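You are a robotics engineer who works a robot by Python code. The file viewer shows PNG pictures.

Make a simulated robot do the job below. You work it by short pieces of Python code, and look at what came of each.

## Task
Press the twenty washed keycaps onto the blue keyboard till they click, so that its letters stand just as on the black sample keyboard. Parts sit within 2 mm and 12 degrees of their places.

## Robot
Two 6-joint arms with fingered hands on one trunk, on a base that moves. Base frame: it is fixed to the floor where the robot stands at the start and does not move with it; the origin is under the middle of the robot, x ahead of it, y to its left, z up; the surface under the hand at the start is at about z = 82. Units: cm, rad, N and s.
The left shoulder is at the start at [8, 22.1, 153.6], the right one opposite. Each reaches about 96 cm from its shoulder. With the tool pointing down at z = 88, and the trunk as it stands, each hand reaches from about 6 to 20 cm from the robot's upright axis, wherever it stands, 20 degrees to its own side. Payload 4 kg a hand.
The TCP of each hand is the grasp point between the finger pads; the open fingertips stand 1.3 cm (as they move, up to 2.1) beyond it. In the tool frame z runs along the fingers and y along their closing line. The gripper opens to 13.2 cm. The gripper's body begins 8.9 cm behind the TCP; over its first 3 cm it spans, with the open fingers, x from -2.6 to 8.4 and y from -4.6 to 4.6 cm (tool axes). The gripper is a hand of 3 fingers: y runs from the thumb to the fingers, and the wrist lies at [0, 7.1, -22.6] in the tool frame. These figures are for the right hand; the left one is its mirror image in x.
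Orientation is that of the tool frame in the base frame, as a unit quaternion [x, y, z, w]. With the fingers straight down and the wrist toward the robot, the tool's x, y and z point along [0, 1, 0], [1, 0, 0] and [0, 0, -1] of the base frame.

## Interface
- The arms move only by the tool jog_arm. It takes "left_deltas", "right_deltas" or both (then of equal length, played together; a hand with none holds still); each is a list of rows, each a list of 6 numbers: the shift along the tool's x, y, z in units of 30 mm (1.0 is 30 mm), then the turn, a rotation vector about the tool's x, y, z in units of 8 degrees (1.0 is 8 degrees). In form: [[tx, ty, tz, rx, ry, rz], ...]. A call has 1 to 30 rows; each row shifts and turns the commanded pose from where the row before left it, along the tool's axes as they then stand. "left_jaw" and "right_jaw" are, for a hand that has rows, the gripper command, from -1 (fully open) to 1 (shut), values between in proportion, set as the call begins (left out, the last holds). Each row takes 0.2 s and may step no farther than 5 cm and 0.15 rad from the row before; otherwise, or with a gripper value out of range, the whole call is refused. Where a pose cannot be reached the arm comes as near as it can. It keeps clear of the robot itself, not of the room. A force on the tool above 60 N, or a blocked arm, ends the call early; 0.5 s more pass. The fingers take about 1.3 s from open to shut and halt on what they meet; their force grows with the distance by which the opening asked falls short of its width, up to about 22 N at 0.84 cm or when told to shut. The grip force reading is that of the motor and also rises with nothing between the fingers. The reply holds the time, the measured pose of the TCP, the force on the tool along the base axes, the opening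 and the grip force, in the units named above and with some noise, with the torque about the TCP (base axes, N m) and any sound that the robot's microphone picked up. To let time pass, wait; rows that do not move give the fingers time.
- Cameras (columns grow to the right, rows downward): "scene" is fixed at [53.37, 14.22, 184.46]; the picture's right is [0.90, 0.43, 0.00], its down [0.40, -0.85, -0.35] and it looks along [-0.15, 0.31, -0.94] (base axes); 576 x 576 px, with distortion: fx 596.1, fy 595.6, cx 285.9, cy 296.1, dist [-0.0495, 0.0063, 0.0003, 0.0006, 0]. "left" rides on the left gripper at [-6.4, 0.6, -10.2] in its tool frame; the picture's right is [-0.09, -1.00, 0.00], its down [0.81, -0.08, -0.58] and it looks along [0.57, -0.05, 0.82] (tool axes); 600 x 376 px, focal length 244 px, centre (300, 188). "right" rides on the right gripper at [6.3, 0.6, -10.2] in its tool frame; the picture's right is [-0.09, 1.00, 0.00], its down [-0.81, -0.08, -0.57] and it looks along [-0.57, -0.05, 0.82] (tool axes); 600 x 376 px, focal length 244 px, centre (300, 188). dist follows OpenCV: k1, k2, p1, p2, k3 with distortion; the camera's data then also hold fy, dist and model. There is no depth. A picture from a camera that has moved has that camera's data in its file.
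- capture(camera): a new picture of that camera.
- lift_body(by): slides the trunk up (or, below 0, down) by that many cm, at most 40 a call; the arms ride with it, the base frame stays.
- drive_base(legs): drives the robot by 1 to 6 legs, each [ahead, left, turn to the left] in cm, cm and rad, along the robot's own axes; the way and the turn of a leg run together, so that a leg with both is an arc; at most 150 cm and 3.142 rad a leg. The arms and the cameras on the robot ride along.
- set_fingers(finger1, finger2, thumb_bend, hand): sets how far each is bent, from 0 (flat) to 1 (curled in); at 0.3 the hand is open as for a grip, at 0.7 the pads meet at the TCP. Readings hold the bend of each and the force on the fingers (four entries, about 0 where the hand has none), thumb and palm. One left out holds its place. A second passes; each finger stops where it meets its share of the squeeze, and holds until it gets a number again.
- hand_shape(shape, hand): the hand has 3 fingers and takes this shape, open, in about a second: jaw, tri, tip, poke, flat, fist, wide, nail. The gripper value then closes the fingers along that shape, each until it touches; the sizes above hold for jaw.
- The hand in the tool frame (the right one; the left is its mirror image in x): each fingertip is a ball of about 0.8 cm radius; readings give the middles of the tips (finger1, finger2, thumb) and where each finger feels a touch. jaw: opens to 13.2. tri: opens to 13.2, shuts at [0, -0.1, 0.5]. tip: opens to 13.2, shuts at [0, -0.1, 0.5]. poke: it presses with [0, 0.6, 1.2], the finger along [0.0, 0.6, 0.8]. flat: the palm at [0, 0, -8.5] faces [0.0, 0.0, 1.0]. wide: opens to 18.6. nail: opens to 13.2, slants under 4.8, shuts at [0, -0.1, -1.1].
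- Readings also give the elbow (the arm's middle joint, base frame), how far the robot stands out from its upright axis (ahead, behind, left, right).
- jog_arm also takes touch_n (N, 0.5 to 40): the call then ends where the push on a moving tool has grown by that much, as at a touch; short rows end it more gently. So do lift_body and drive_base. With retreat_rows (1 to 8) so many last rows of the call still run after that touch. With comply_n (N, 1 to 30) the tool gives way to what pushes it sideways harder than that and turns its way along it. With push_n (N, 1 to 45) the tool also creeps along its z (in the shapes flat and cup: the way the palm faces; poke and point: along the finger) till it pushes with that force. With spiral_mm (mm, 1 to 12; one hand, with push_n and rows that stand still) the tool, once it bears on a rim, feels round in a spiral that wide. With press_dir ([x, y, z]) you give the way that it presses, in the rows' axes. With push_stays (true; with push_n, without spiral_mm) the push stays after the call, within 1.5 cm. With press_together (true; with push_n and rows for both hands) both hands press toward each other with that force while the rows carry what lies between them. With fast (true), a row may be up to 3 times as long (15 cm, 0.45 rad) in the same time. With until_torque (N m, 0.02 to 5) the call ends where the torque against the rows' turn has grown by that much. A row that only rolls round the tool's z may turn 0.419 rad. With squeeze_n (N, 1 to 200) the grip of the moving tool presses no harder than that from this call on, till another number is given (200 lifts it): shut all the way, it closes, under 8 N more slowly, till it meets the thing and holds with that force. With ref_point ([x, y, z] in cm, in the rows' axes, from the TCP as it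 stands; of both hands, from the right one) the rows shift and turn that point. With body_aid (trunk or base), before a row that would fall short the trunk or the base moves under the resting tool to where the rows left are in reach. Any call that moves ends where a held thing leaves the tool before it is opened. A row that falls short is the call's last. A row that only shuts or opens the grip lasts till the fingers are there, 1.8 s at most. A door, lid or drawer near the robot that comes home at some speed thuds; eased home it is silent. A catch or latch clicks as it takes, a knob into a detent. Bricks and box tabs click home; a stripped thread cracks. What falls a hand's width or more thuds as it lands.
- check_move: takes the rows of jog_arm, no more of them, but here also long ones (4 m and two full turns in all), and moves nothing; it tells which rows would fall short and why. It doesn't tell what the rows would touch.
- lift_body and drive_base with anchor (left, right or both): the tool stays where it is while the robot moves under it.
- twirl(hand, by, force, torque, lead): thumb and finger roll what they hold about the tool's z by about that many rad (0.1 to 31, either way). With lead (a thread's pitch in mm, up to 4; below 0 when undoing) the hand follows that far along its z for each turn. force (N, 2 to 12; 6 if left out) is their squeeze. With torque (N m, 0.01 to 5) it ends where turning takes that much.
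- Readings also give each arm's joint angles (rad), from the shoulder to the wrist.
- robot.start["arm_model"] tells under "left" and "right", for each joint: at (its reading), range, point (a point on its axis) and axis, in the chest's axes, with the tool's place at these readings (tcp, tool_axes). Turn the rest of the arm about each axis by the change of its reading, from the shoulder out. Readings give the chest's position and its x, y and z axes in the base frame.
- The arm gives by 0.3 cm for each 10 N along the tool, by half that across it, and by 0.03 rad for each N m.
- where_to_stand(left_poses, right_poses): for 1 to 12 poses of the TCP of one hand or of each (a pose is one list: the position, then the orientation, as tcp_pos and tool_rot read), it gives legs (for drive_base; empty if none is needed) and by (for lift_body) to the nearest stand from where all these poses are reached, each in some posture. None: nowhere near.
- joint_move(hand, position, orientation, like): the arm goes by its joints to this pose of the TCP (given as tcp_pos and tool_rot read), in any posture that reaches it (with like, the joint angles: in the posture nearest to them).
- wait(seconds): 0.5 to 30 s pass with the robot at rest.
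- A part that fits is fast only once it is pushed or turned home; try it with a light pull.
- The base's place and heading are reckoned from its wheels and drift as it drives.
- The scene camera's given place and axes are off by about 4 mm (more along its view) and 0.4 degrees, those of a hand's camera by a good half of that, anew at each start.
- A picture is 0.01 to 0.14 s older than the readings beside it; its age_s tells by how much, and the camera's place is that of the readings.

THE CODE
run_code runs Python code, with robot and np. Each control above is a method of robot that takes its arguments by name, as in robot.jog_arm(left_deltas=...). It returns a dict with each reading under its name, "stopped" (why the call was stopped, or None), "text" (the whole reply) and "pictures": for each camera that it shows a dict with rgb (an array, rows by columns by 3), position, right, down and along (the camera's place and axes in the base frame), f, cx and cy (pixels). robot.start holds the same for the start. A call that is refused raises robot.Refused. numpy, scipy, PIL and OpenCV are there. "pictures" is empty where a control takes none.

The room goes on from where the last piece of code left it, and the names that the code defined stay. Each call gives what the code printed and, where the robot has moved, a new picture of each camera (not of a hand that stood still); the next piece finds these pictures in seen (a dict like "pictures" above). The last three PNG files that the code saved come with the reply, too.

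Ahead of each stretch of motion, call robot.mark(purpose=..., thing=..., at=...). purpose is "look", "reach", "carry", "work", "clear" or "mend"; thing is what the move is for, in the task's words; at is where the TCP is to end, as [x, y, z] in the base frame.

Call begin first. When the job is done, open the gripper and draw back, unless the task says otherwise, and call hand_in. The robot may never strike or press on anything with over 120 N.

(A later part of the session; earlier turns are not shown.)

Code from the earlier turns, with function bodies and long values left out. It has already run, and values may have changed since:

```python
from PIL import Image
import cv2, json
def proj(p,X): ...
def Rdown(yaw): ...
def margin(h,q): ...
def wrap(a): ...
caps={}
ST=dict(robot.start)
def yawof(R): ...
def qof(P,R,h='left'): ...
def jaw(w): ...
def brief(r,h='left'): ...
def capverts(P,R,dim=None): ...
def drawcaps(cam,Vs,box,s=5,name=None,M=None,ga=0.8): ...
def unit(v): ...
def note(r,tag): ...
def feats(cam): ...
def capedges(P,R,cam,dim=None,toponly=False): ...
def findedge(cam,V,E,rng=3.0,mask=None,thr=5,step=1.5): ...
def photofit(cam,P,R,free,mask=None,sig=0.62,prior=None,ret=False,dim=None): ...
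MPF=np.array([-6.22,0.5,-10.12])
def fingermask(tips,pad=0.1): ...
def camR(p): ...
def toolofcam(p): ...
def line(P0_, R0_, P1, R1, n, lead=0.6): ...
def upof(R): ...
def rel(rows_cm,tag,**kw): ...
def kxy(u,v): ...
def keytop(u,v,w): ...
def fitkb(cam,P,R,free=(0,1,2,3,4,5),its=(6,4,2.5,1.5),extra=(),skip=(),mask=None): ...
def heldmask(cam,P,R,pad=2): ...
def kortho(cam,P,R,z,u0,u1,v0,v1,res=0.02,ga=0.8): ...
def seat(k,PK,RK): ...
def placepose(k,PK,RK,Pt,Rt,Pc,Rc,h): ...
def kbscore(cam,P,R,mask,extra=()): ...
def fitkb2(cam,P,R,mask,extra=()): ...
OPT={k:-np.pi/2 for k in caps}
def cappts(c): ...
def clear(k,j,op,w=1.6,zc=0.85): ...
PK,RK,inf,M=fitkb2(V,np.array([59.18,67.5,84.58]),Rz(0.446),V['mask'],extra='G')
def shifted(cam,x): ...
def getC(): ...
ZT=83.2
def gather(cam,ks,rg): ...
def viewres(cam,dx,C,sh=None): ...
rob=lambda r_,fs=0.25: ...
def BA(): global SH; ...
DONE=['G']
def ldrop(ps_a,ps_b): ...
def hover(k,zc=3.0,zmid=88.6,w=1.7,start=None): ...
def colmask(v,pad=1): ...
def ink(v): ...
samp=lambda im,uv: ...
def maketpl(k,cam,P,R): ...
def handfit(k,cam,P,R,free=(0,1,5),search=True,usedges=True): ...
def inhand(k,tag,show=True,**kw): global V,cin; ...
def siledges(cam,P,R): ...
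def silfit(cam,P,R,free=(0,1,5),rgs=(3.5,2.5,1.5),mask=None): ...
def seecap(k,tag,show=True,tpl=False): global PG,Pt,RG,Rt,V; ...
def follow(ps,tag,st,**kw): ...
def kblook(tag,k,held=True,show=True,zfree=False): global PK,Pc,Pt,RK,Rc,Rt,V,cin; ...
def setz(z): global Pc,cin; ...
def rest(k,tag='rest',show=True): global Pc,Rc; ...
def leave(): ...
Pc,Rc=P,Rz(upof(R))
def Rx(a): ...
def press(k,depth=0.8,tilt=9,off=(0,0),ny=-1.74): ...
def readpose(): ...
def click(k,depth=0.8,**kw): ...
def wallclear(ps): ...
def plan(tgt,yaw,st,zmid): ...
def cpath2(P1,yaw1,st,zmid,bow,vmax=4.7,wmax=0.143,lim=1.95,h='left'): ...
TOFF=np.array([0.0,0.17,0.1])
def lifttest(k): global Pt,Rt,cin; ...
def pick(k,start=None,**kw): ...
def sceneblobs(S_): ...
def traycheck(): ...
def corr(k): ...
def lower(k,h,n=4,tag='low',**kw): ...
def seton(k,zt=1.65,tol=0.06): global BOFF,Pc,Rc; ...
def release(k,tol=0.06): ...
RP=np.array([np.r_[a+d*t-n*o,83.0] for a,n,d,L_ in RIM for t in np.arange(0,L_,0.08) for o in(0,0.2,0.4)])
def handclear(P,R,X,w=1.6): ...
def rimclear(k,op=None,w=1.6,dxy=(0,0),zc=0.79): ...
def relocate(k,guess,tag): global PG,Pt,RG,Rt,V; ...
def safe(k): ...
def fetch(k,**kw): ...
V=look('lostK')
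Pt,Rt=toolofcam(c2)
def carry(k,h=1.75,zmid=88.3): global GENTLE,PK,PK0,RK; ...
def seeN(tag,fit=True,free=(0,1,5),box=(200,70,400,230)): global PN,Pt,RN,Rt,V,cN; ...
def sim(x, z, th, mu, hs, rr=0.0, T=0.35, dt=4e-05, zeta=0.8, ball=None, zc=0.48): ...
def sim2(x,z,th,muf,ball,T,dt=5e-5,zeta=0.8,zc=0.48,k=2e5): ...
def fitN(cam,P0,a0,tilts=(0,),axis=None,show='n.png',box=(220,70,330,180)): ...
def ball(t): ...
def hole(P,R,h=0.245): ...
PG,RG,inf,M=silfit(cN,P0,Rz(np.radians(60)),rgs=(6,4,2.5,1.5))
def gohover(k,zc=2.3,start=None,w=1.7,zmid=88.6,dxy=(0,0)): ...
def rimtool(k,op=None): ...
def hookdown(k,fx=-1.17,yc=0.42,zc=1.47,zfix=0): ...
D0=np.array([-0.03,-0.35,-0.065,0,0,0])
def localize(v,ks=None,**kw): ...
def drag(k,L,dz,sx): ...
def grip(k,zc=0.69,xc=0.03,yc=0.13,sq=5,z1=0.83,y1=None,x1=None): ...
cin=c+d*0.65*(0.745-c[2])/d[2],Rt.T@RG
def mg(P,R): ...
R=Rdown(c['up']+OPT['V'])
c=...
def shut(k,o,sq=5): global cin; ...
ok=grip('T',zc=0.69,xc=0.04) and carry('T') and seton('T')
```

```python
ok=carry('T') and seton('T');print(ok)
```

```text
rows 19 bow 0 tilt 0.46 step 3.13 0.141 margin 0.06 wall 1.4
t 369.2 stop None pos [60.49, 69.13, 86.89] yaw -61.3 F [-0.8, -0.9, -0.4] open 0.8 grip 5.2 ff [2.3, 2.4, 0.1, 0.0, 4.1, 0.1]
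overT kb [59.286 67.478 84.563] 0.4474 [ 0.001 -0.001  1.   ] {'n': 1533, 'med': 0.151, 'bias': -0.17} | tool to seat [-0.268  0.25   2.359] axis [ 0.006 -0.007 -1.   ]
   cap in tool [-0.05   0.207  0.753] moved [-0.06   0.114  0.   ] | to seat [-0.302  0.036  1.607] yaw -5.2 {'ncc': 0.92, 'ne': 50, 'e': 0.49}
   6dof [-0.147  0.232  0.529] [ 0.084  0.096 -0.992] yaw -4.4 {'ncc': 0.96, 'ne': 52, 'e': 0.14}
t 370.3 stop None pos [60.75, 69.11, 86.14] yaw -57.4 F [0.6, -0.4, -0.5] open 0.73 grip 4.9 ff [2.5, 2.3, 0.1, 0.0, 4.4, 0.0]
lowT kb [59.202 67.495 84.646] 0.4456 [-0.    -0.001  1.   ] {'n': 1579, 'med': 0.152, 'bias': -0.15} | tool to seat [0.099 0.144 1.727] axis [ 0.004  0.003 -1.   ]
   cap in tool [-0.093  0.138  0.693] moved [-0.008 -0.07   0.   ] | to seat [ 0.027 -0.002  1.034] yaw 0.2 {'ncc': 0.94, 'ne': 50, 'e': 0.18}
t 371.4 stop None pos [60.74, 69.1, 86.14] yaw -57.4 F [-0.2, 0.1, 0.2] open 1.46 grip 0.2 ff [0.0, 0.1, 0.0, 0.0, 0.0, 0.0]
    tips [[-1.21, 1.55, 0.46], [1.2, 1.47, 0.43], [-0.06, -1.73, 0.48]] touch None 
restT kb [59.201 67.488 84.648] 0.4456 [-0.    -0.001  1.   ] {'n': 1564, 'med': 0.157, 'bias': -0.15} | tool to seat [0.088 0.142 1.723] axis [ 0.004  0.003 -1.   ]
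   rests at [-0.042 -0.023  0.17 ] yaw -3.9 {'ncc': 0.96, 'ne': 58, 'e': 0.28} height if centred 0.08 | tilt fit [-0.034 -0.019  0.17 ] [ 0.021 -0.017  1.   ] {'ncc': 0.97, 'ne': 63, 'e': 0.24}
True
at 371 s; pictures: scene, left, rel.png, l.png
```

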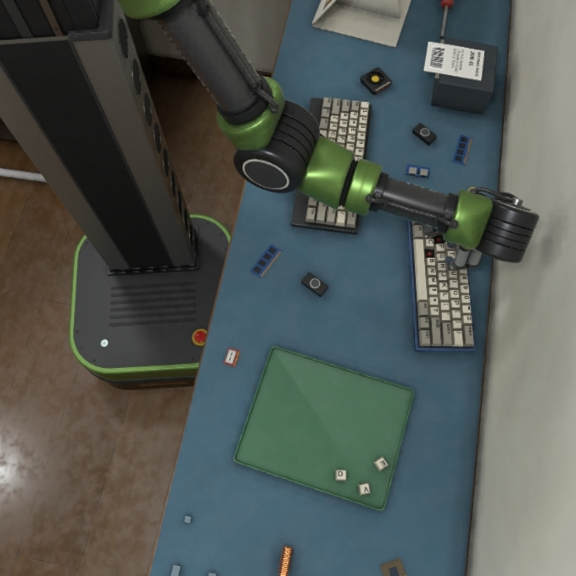

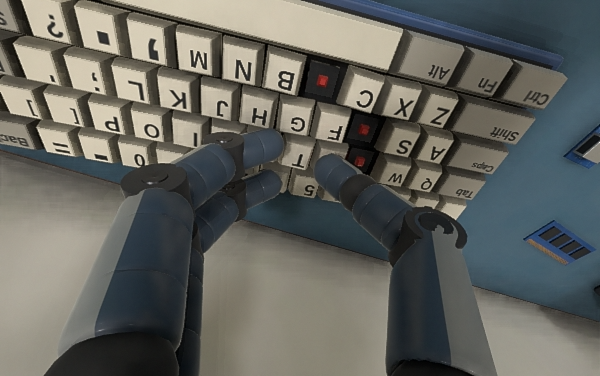

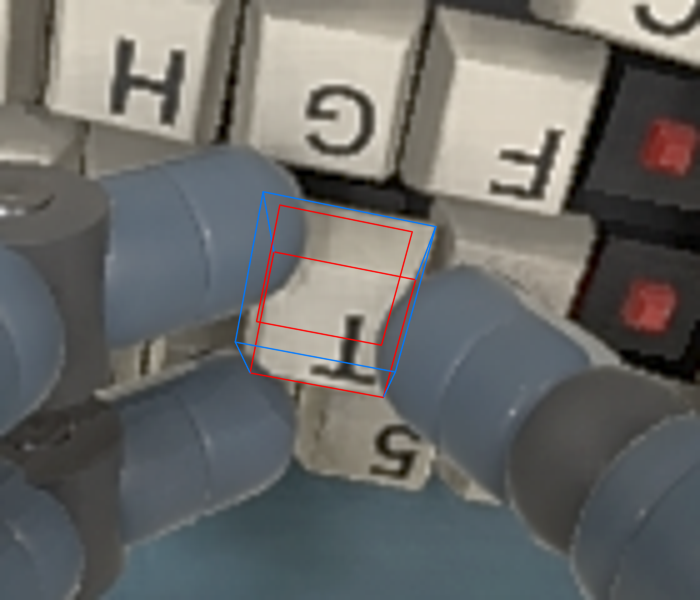

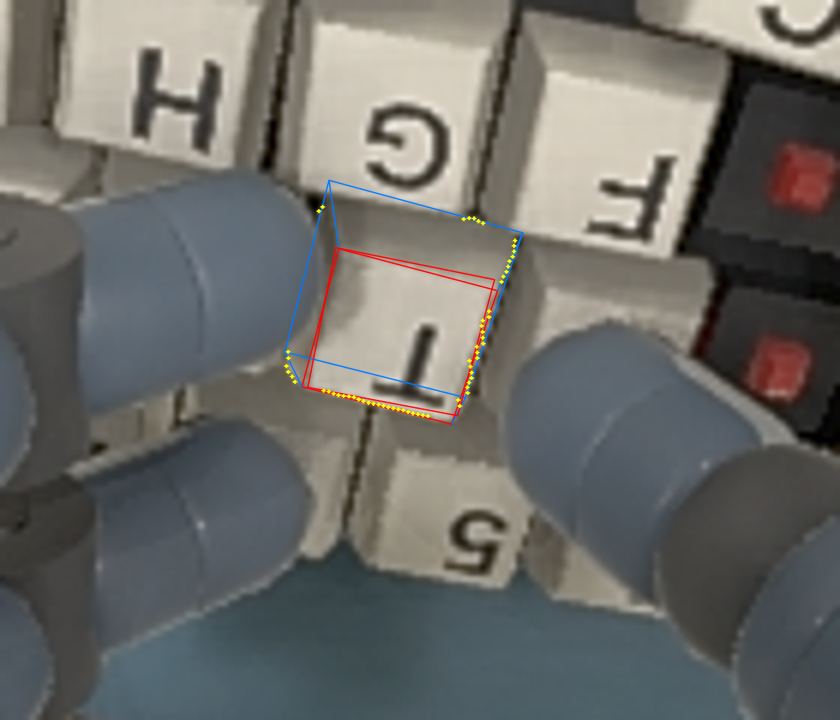

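```python
_sil=silfit
def silfit(*a,**kw):
    global LINF
    o=_sil(*a,**kw);LINF=o[2];return o
ok=click('T') and 'D' not in traycheck() and safe('D') and gohover('D') and abs(LINF['b'])<0.2 and LINF['ne']>70
ok=ok and np.abs((Rt.T@(PG-Pt))[:2]).max()<0.7 and grip('D',zc=0.69,xc=0.055) and carry('D') and seton('D');print(ok,DONE)
```

```text
t 374.6 stop None pos [61.48, 67.72, 86.7] yaw -57.3 F [0.6, -0.2, 0.1] open 1.47 grip 0.1 ff [0.0, 0.0, 0.1, 0.0, 0.1, 0.0]
   heard snap
tray 3 blobs; off: []
D pick clearance 0.37
rows 17 bow 0 tilt 0.47 step 3.60 0.138 margin 0.06 wall 1.6
t 378.6 stop None pos [58.95, 24.97, 85.47] yaw 26.9 F [-0.6, -0.5, 1.0] open 1.66 grip 0.1 ff [0.0, 0.0, 0.0, 0.0, 0.0, 0.0]
   (few marks: dz -0.21 -> -0.11)
hoverD dx [-0.24  -0.208 -0.111 -0.     0.    -0.   ] 103 0.13 | cap-map [ 0.058 -0.078] -0.3 | in tool [0.014 0.068 2.223] yaw -0.5 {'ne': 77, 'e': 0.17, 'b': -0.21}
False ['G', 'J', 'H', 'M', 'Y', 'R', 'I', 'W', 'S', 'F', 'N', 'U', 'C', 'B', 'X', 'K', 'T']
at 379 s; pictures: scene, left, hove.png
```

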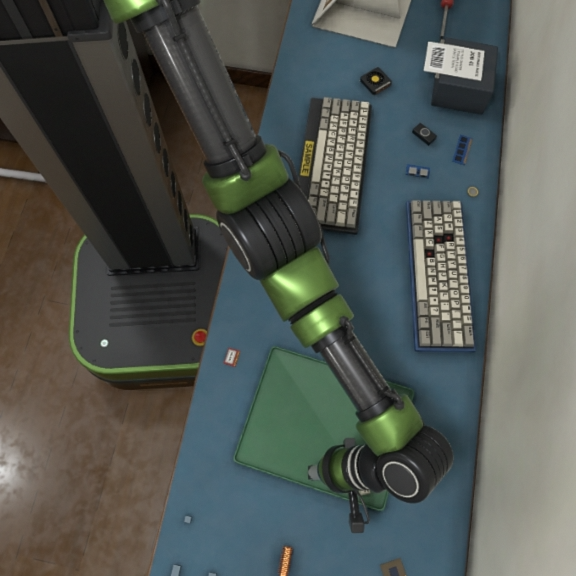

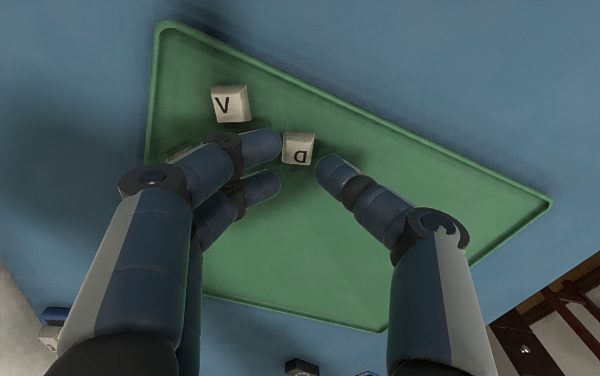

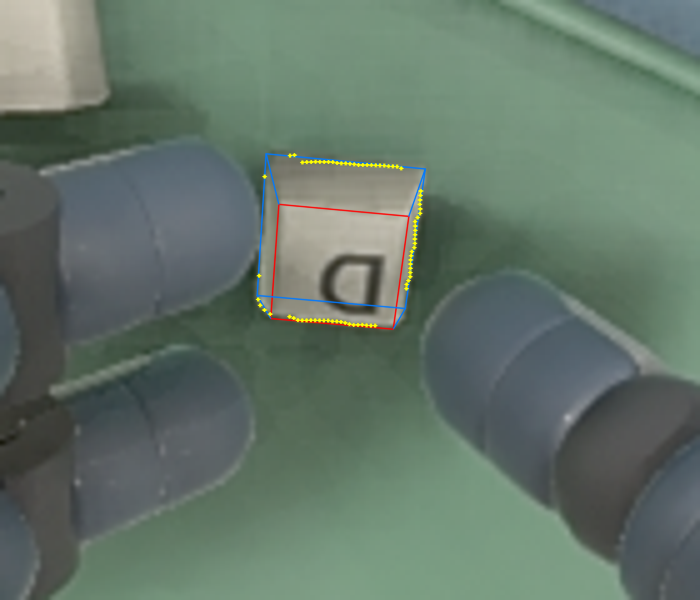

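```python
PG=PG+Rt@[-0.035,0,0];maketpl('D',shifted(V,V['dx']),PG,RG)
ok=grip('D',zc=0.69,xc=0.045,z1=0.8) and carry('D') and seton('D');print(ok)
```

```text
t 379.8 stop None pos [58.92, 24.8, 84.08] yaw 26.5 F [-0.6, -0.7, -0.4] open 1.66 grip 0.1 ff [0.0, 0.0, 0.0, 0.0, 0.0, 0.1]
   (few marks: dz -0.19 -> -0.10)
downD dx [-0.243 -0.223 -0.104 -0.     0.    -0.   ] 98 0.17 | cap-map [ 0.02 -0.02] 0.9 | in tool [0.045 0.154 0.814] yaw 1.2 {'ncc': 0.98, 'ne': 102, 'e': 0.26}
t 380.5 stop None pos [58.91, 24.82, 84.21] yaw 26.5 F [0.1, -0.6, 0.6] open 0.86 grip 4.9 ff [1.3, 1.2, 0.0, 0.0, 2.6, 0.1]
    tips [[-1.19, 1.16, 0.55], [1.13, 1.18, 0.53], [0.0, -1.39, 0.36]] touch [[-0.69, 0.7, 0.79], [0.74, 0.71, 0.81], [0.05, -0.61, 0.69]] 
t 381.0 stop None pos [58.9, 24.8, 84.19] yaw 26.5 F [-1.3, -0.3, 1.7] open 0.91 grip 5.3 ff [1.9, 2.0, 0.0, 0.1, 4.4, 0.0]
   (few marks: dz -0.31 -> -0.12)
gripD dx [-0.212 -0.286 -0.121 -0.     0.    -0.   ] 85 0.15 | cap-map [-0.095 -0.179] 1.2 | in tool [0.072 0.058 0.833] yaw 1.6 {'ncc': 0.96, 'ne': 51, 'e': 0.3}
   cin [0.039 0.061 0.776]
rows 20 bow 0 tilt 0.47 step 3.45 0.137 margin 0.06 wall 4.4
t 385.8 stop None pos [57.49, 71.12, 86.71] yaw -66.1 F [-0.3, 0.2, 0.3] open 0.89 grip 5.1 ff [2.2, 2.0, 0.0, 0.0, 3.2, 0.1]
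overD kb [59.181 67.416 84.582] 0.4467 [ 0.    -0.001  1.   ] {'n': 1099, 'med': 0.141, 'bias': -0.13} | tool to seat [-0.081  0.151  2.237] axis [ 0.002 -0.01  -1.   ]
   cap in tool [-0.013  0.155  0.777] moved [-0.052  0.094  0.001] | to seat [-0.097 -0.011  1.462] yaw -0.9 {'ncc': 0.97, 'ne': 45, 'e': 0.17}
   6dof [-0.004  0.168  0.766] [ 0.053  0.069 -0.996] yaw 3.5 {'ncc': 0.98, 'ne': 47, 'e': 0.12}
t 386.9 stop None pos [57.49, 71.2, 86.15] yaw -66.0 F [-0.1, -0.7, -1.1] open 0.89 grip 5.0 ff [2.3, 2.0, 0.0, 0.0, 3.2, 0.1]
lowD kb [59.212 67.466 84.659] 0.4481 [-0.    -0.002  1.   ] {'n': 1115, 'med': 0.158, 'bias': -0.14} | tool to seat [0.049 0.073 1.639] axis [ 0.001 -0.001 -1.   ]
   cap in tool [-0.046  0.156  0.716] moved [ 0.002 -0.     0.   ] | to seat [-0.    -0.083  0.923] yaw -0.9 {'ncc': 0.97, 'ne': 45, 'e': 0.06}
t 387.9 stop None pos [57.47, 71.16, 86.11] yaw -66.0 F [0.1, -1.0, -0.3] open 1.56 grip 0.1 ff [0.0, 0.1, 0.1, 0.1, 0.0, 0.0]
    tips [[-1.22, 1.51, 0.59], [1.23, 1.52, 0.47], [0.0, -1.62, 0.41]] touch None 
restD kb [59.211 67.471 84.664] 0.4482 [-0.    -0.003  1.   ] {'n': 1099, 'med': 0.158, 'bias': -0.14} | tool to seat [0.018 0.046 1.594] axis [ 0.001 -0.001 -1.   ]
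   rests at [-0.007 -0.004  0.17 ] yaw 2.3 {'ncc': 0.98, 'ne': 61, 'e': 0.16} height if centred 0.16 | tilt fit [-0.02   0.004  0.17 ] [-0.044  0.019  0.999] {'ncc': 0.99, 'ne': 60, 'e': 0.12}
True
at 388 s; pictures: scene, left, grip.png, rel.png, l.png
```

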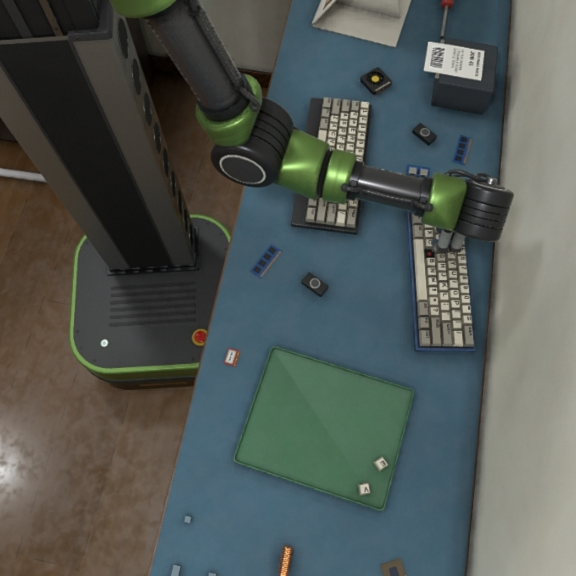

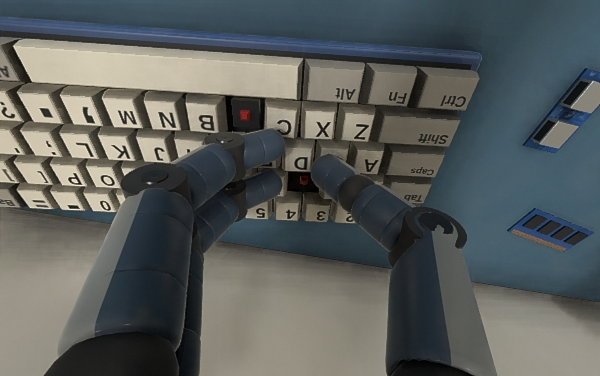

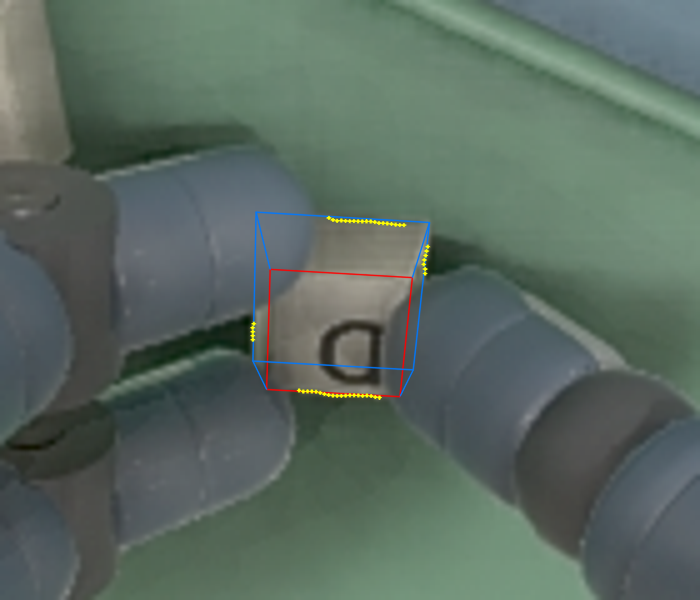

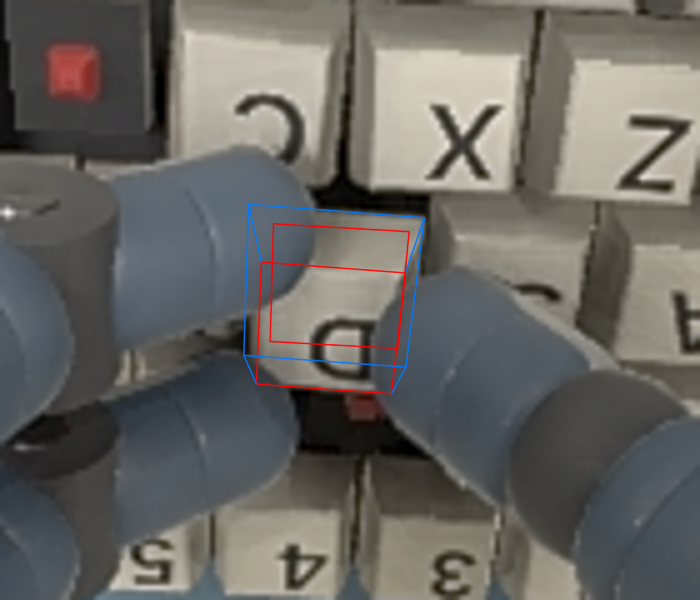

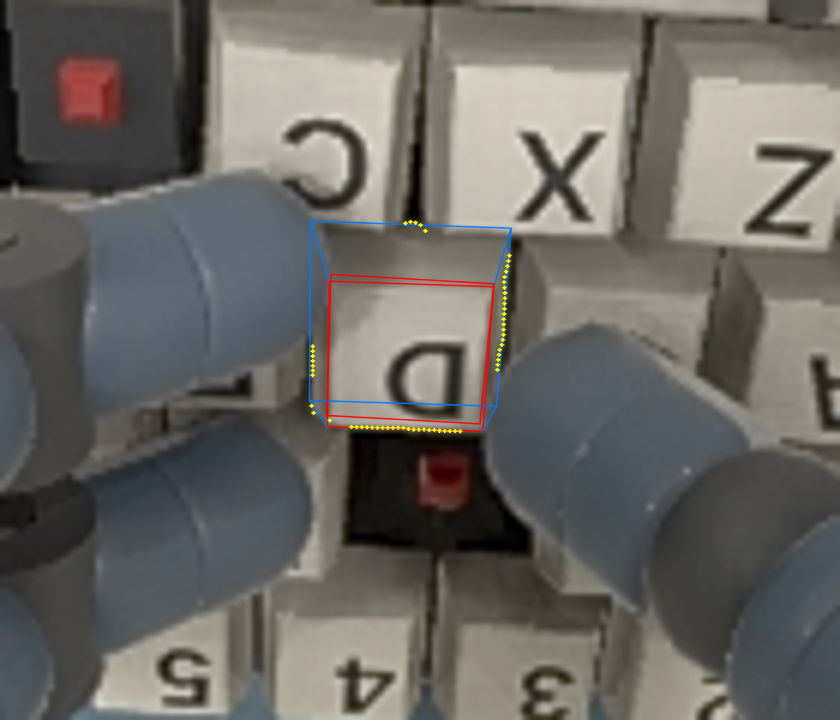

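```python
def showrim(box=(220,90,400,240)):
    c2=shifted(V,V['dx']);im=drawcaps(c2,[capverts(PG,RG)],box,5,None,ga=0.6)
    for q in proj(c2,RP[np.linalg.norm(RP[:,:2]-PG[:2],axis=1)<5]): cv2.circle(im,tuple(int(round(a)) for a in (q-box[:2]+0.5)*5-0.5),1,(255,0,255),-1)
    Image.fromarray(im).save('rim.png')
ok=click('D') and 'E' not in traycheck() and gohover('E',w=1.6,dxy=(0.05,-0.25));print(ok,DONE)
if ok: showrim()
```

```text
t 391.1 stop None pos [58.12, 69.85, 86.77] yaw -66.0 F [0.4, -0.3, 0.2] open 1.56 grip 0.1 ff [0.0, 0.0, 0.0, 0.0, 0.1, 0.0]
   heard snap
tray 2 blobs; off: []
rows 13 bow 0 tilt 0.00 step 4.27 0.109 margin 0.22 wall 4.7
t 395.0 stop None pos [64.0, 29.53, 85.64] yaw -122.5 F [0.2, -0.3, -0.1] open 1.67 grip 0.1 ff [0.0, 0.0, 0.0, 0.1, 0.1, 0.0]
hoverE dx [-0.212 -0.286 -0.065  0.     0.     0.   ] 0 0 | cap-map [-0.208 -0.084] 0.9 | in tool [ 0.216 -0.251  2.401] yaw 1.0 {'ne': 59, 'e': 0.11, 'b': 0.19}
True ['G', 'J', 'H', 'M', 'Y', 'R', 'I', 'W', 'S', 'F', 'N', 'U', 'C', 'B', 'X', 'K', 'T', 'D']
at 395 s; pictures: scene, left, hove.png, rim.png
```

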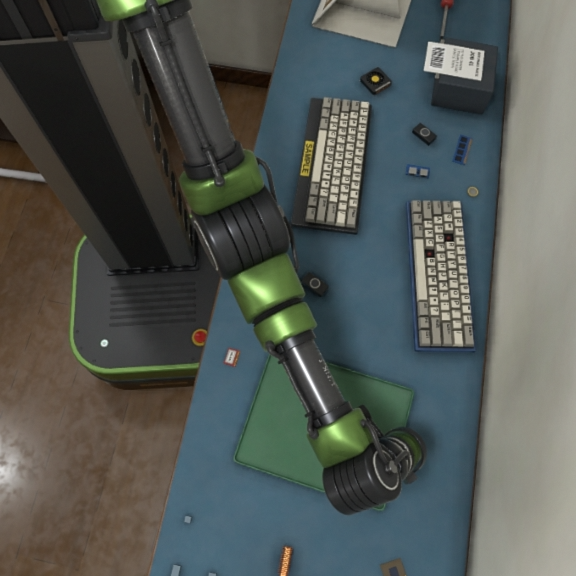

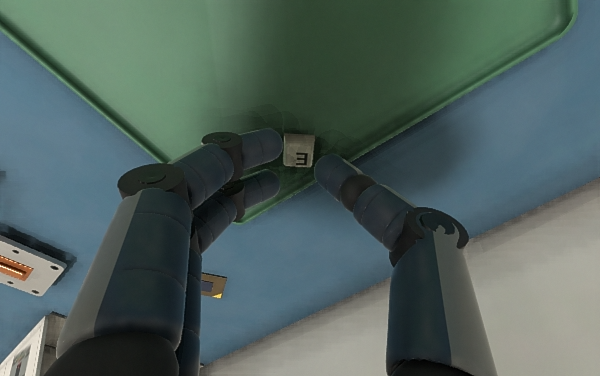

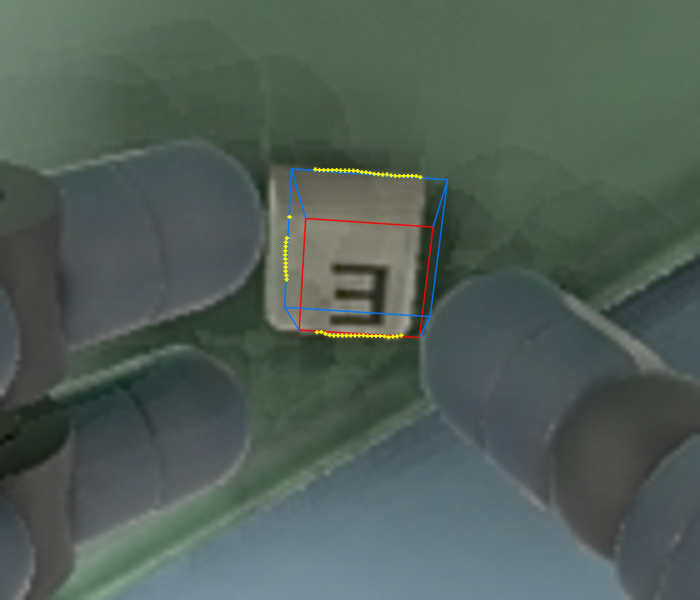

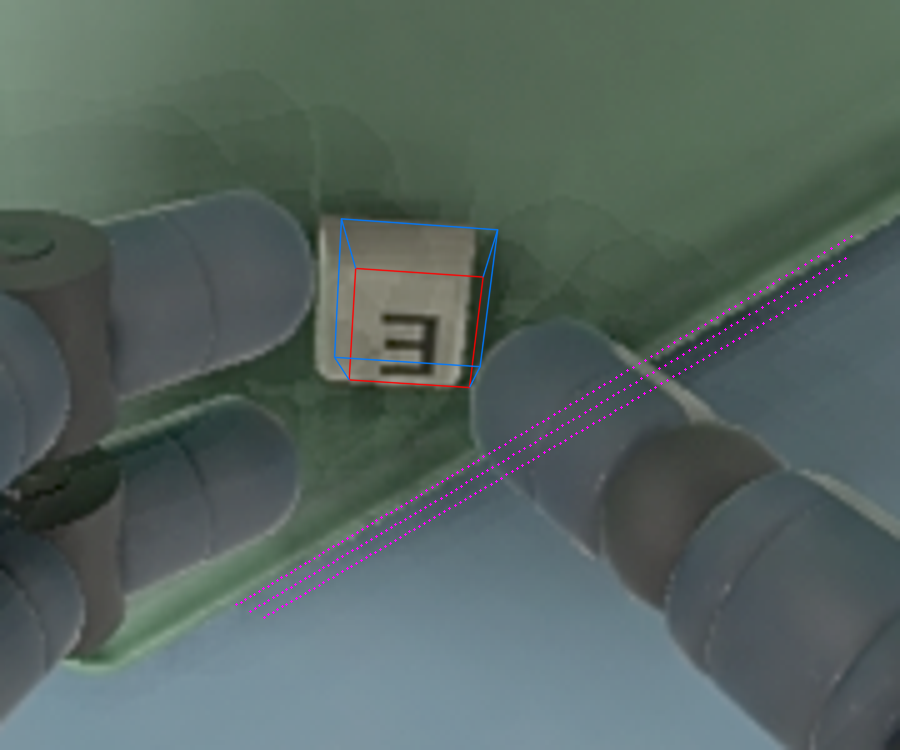

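```python
def refit(k,off):
    global PG,RG,Pt,Rt
    c2=shifted(V,V['dx']);P,R,inf,M=silfit(c2,PG+Rt@np.r_[off,0],RG)
    d=np.array([caps[k]['x'],caps[k]['y']])-P[:2];V['dx']=V['dx']+np.r_[d,0,0,0,0];D0[:2]=V['dx'][:2]
    c2=shifted(V,V['dx']);Pt,Rt=toolofcam(c2);V['tool']=(Pt,Rt);PG,RG,inf,M=silfit(c2,P+np.r_[d,0],R,rgs=(2,1.5));maketpl(k,c2,PG,RG)
    print('dx',V['dx'],'cap-map',PG[:2]-[caps[k]['x'],caps[k]['y']],'in tool',Rt.T@(PG-Pt),'yaw %.1f'%np.degrees(wrap(upof(RG)+OPT[k]-yawof(Rt))),inf)
    drawcaps(c2,[capverts(PG,RG)],(250,110,350,200),8,'hove.png',M,ga=0.6)
refit('E',(0,0.27));showrim()
```

```text
dx [ 0.125  0.013 -0.065  0.     0.     0.   ] cap-map [0. 0.] in tool [0.223 0.    2.401] yaw 1.2 {'ne': 83, 'e': 0.13, 'b': 0.19}
at 395 s; pictures: hove.png, rim.png
```

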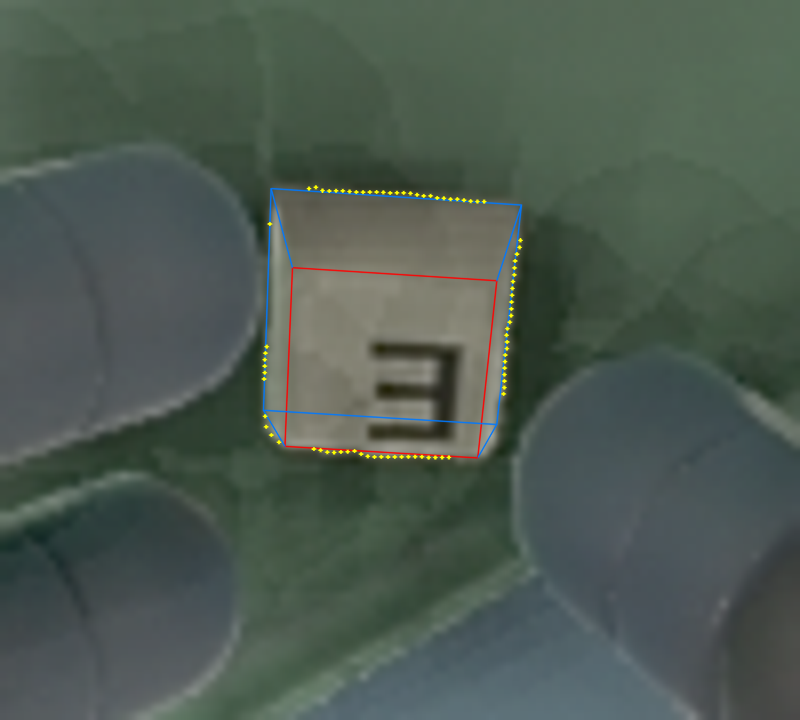

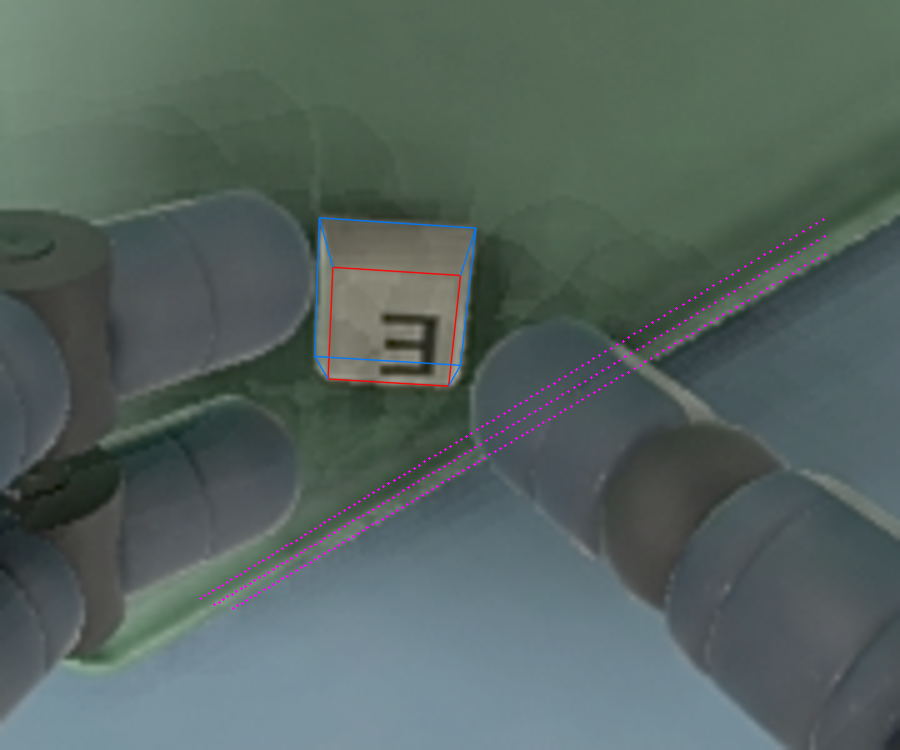

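```python
ok=grip('E',zc=0.69,xc=0.045,y1=-0.13,x1=0.09) and carry('E') and seton('E');print(ok)
```

```text
t 396.2 stop None pos [64.04, 29.29, 84.04] yaw -121.5 F [-0.1, -0.7, 0.6] open 1.67 grip 0.1 ff [0.0, 0.0, 0.0, 0.0, 0.0, 0.1]
downE dx [ 0.125  0.013 -0.065  0.     0.     0.   ] 0 0 | cap-map [-0.031  0.097] 0.7 | in tool [ 0.027 -0.085  0.683] yaw -0.3 {'ncc': 0.97, 'ne': 96, 'e': 0.23}
t 397.5 stop None pos [64.04, 29.29, 84.06] yaw -121.5 F [-0.4, -0.5, 0.9] open 1.0 grip 5.0 ff [2.0, 2.3, 0.1, 0.0, 4.4, 0.1]
    tips [[-1.21, 1.29, 0.48], [1.2, 1.34, 0.48], [0.04, -1.24, 0.45]] touch [[-0.68, 0.78, 0.74], [0.79, 0.87, 0.8], [0.01, -0.56, 0.64]] 
gripE dx [ 0.125  0.013 -0.065  0.     0.     0.   ] 0 0 | cap-map [-0.097 -0.099] 0.4 | in tool [0.073 0.138 0.713] yaw -0.5 {'ncc': 0.96, 'ne': 57, 'e': 0.46}
   cin [0.085 0.137 0.734]
rows 15 bow 0 tilt 0.00 step 4.28 0.099 margin 0.22 wall 2.4
t 401.3 stop None pos [59.05, 72.32, 86.79] yaw -64.1 F [0.0, -0.4, 0.2] open 0.9 grip 5.3 ff [1.6, 2.3, 0.0, 0.0, 3.7, 0.0]
overE kb [59.195 67.421 84.627] 0.4479 [ 0.    -0.002  1.   ] {'n': 1364, 'med': 0.165, 'bias': -0.18} | tool to seat [-0.027 -0.     2.305] axis [ 0.001 -0.003 -1.   ]
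   cap in tool [0.084 0.146 0.734] moved [-0.001  0.008  0.   ] | to seat [ 0.059 -0.148  1.572] yaw 2.6 {'ncc': 0.97, 'ne': 51, 'e': 0.3}
   6dof [0.017 0.161 0.616] [ 0.018  0.045 -0.999] yaw 3.4 {'ncc': 0.97, 'ne': 56, 'e': 0.11}
t 402.4 stop None pos [58.99, 72.42, 86.2] yaw -66.6 F [-0.2, 1.0, -0.4] open 0.89 grip 5.0 ff [1.5, 2.9, 0.1, 0.1, 4.0, 0.0]
lowE kb [59.185 67.457 84.592] 0.4472 [-0.001  0.     1.   ] {'n': 1342, 'med': 0.177, 'bias': -0.2} | tool to seat [-0.117  0.108  1.667] axis [-0.001 -0.003 -1.   ]
   cap in tool [0.041 0.145 0.674] moved [-0.008 -0.002 -0.   ] | to seat [-0.082 -0.041  0.993] yaw -0.1 {'ncc': 0.97, 'ne': 48, 'e': 0.12}
t 402.7 stop None pos [58.98, 72.42, 86.19] yaw -66.6 F [-0.8, 0.4, -0.5] open 0.89 grip 4.8 ff [1.4, 2.9, 0.1, 0.0, 4.0, 0.0]
    tips [[-1.14, 1.19, 0.54], [1.21, 1.18, 0.51], [0.04, -1.24, 0.45]] touch [[-0.57, 0.85, 0.7], [0.85, 0.68, 0.78], [0.02, -0.63, 0.6]] 
trimE kb [59.184 67.461 84.601] 0.4473 [-0.001  0.     1.   ] {'n': 1343, 'med': 0.173, 'bias': -0.19} | tool to seat [-0.124  0.11   1.661] axis [-0.    -0.003 -1.   ]
   cap in tool [0.04  0.139 0.674] moved [-0.01  -0.009 -0.   ] | to seat [-0.09  -0.032  0.987] yaw -0.2 {'ncc': 0.97, 'ne': 49, 'e': 0.18}
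t 403.4 stop None pos [59.07, 72.5, 86.19] yaw -66.6 F [0.6, 0.4, -0.8] open 0.89 grip 5.1 ff [1.4, 2.9, 0.0, 0.1, 4.0, 0.1]
    tips [[-1.14, 1.19, 0.54], [1.21, 1.18, 0.51], [0.04, -1.24, 0.45]] touch [[-0.61, 0.81, 0.65], [0.77, 0.62, 0.64], [0.04, -0.61, 0.59]] 
trimE kb [59.161 67.424 84.548] 0.4463 [-0.    -0.001  1.   ] {'n': 1339, 'med': 0.179, 'bias': -0.18} | tool to seat [0.051 0.144 1.667] axis [-0.001 -0.003 -1.   ]
   cap in tool [0.04  0.136 0.674] moved [-0.009 -0.012 -0.   ] | to seat [0.086 0.004 0.993] yaw 0.1 {'ncc': 0.96, 'ne': 50, 'e': 0.21}
not centred
False
at 403 s; pictures: scene, left, grip.png
```

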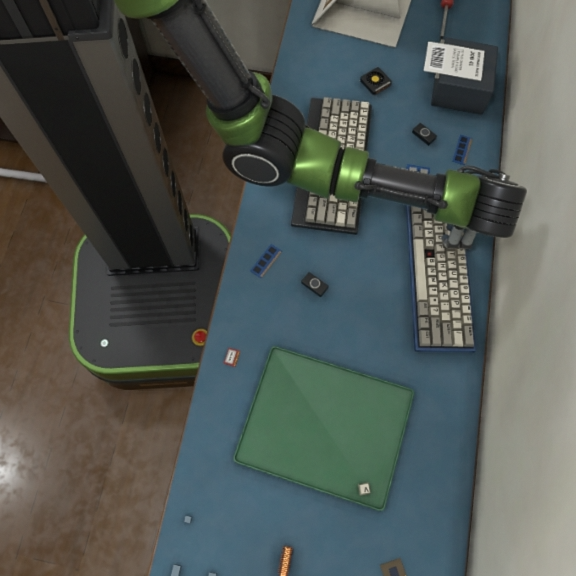

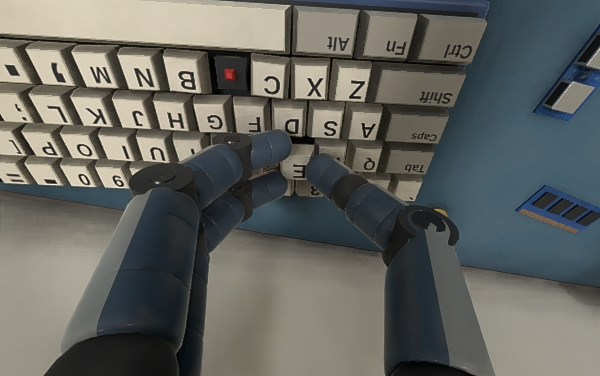

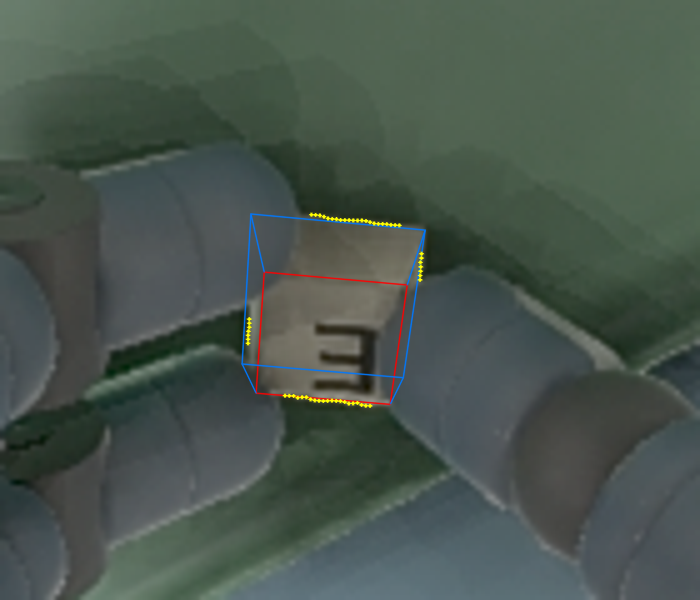

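```python
def release(k,tol=0.07):
    for i in range(3):
        d,h=corr(k);a=np.degrees(wrap(upof(RK)-upof(Rc)))
        if np.abs(d).max()<tol and abs(a)<4:break
        if i==2 or np.abs(d).max()>0.3:print('not centred');return False
        rel([[d[0],d[1],0,0,0,-a if abs(a)>3 else 0],[0,0,0],[0,0,0]],'trim'+k);kblook('trim'+k,k,show=False)
    drawcaps(V,[capverts(Pc,Rc),capverts(seat(k,PK,RK),RK)[:4]],(230,100,370,220),5,'rel.png',ga=0.7)
    r=rel([[0,0,0]],'open'+k,left_jaw=jaw(1.6));o,ax,inf=rest(k)
    return np.abs(o[:2]).max()<0.11 and np.abs(ax[:2]).max()<0.13 and inf['ncc']>0.85
ok=release('E');print(ok)
```

```text
t 404.1 stop None pos [59.03, 72.33, 86.29] yaw -66.6 F [0.0, 0.3, 0.0] open 0.88 grip 4.9 ff [1.3, 2.9, 0.1, 0.0, 4.0, 0.0]
    tips [[-1.14, 1.19, 0.54], [1.21, 1.18, 0.51], [0.04, -1.24, 0.45]] touch [[-0.64, 0.85, 0.72], [0.83, 0.66, 0.75], [0.0, -0.64, 0.59]] 
trimE kb [59.225 67.612 84.608] 0.4478 [ 0.    -0.001  1.   ] {'n': 1331, 'med': 0.169, 'bias': -0.17} | tool to seat [-0.047  0.113  1.685] axis [-0.001 -0.003 -1.   ]
   cap in tool [0.037 0.137 0.674] moved [-0.012 -0.011 -0.   ] | to seat [-0.016 -0.027  1.011] yaw -0.3 {'ncc': 0.96, 'ne': 53, 'e': 0.18}
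t 405.1 stop None pos [59.03, 72.33, 86.29] yaw -66.6 F [-0.1, 0.5, -0.4] open 1.41 grip 0.0 ff [0.0, 0.0, 0.1, 0.1, 0.1, 0.0]
    tips [[-1.16, 1.53, 0.49], [1.19, 1.53, 0.54], [-0.03, -1.73, 0.51]] touch None 
restE kb [59.224 67.608 84.6  ] 0.4481 [-0.    -0.002  1.   ] {'n': 1334, 'med': 0.172, 'bias': -0.19} | tool to seat [-0.044  0.117  1.679] axis [-0.001 -0.003 -1.   ]
   rests at [-0.042 -0.023  0.17 ] yaw -3.5 {'ncc': 0.98, 'ne': 74, 'e': 0.16} height if centred 0.09 | tilt fit [-0.039 -0.026  0.17 ] [ 0.015 -0.008  1.   ] {'ncc': 0.98, 'ne': 74, 'e': 0.16}
True
at 405 s; pictures: scene, left, rel.png, l.png
```

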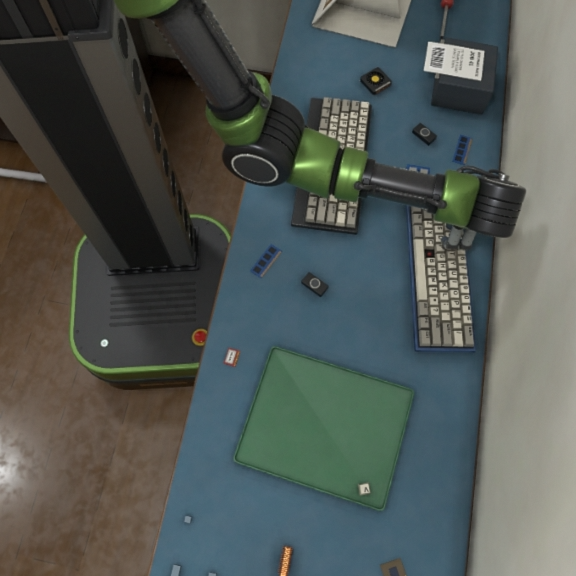

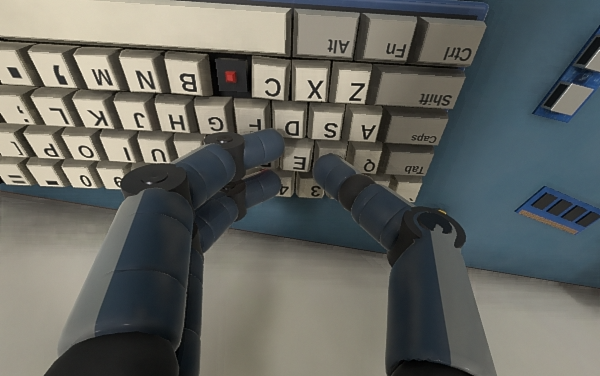

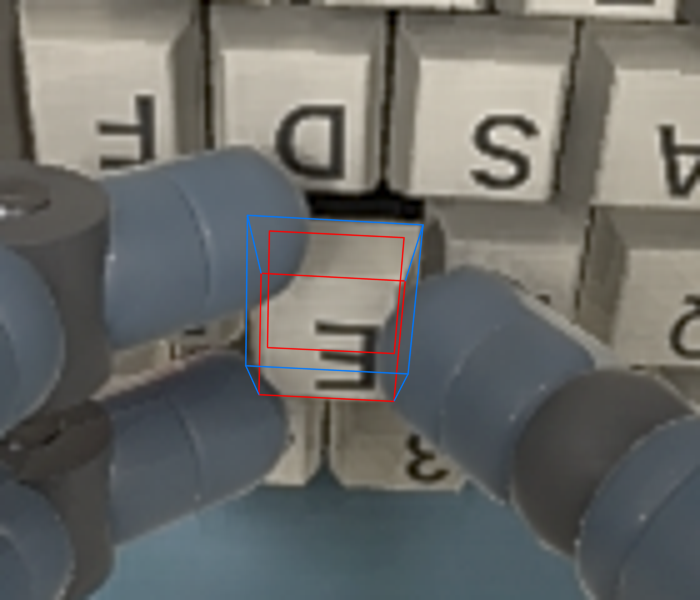

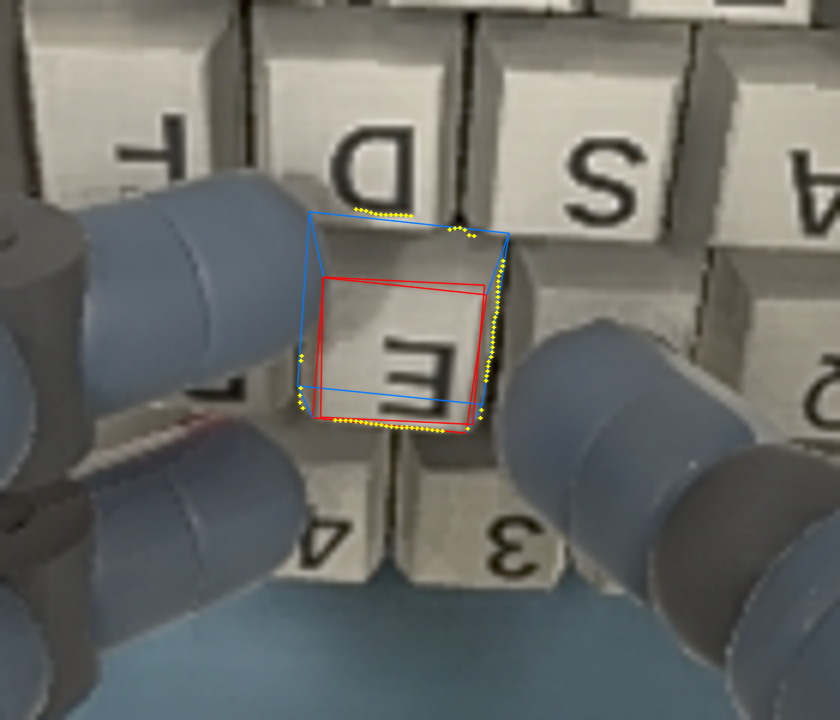

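```python
R=Rdown(caps['V']['up']+OPT['V']);print([round(rimclear('V',zc=0.72,dxy=(R@[-d,0,0])[:2]),2) for d in (0.5,0.7,0.9,1.1)])
ok=click('E') and 'V' not in traycheck() and gohover('V',dxy=(-2.5,1.3));print(ok,DONE)
if ok: showrim((190,40,370,190))
```

```text
[np.float64(0.1), np.float64(0.25), np.float64(0.42), np.float64(0.59)]
t 408.3 stop None pos [59.65, 71.12, 86.7] yaw -66.6 F [-0.3, -0.2, 1.0] open 1.5 grip 0.0 ff [0.0, 0.0, 0.0, 0.0, 0.0, 0.1]
   heard snap
tray 1 blobs; off: []
rows 15 bow 0 tilt 0.00 step 4.13 0.121 margin 0.26 wall 2.9
t 412.0 stop None pos [65.92, 23.38, 85.51] yaw -146.3 F [-1.0, -0.2, -0.1] open 1.68 grip 0.0 ff [0.1, 0.1, 0.1, 0.1, 0.0, 0.0]
   (few marks: dz -0.04 -> -0.06)
hoverV dx [ 0.096 -0.289 -0.058 -0.     0.    -0.   ] 67 0.2 | cap-map [ 0.    -0.011] 0.5 | in tool [-2.416  1.357  2.439] yaw 0.6 {'ne': 113, 'e': 0.08, 'b': 0.06}
True ['G', 'J', 'H', 'M', 'Y', 'R', 'I', 'W', 'S', 'F', 'N', 'U', 'C', 'B', 'X', 'K', 'T', 'D', 'E']
at 412 s; pictures: scene, left, hove.png, rim.png
```

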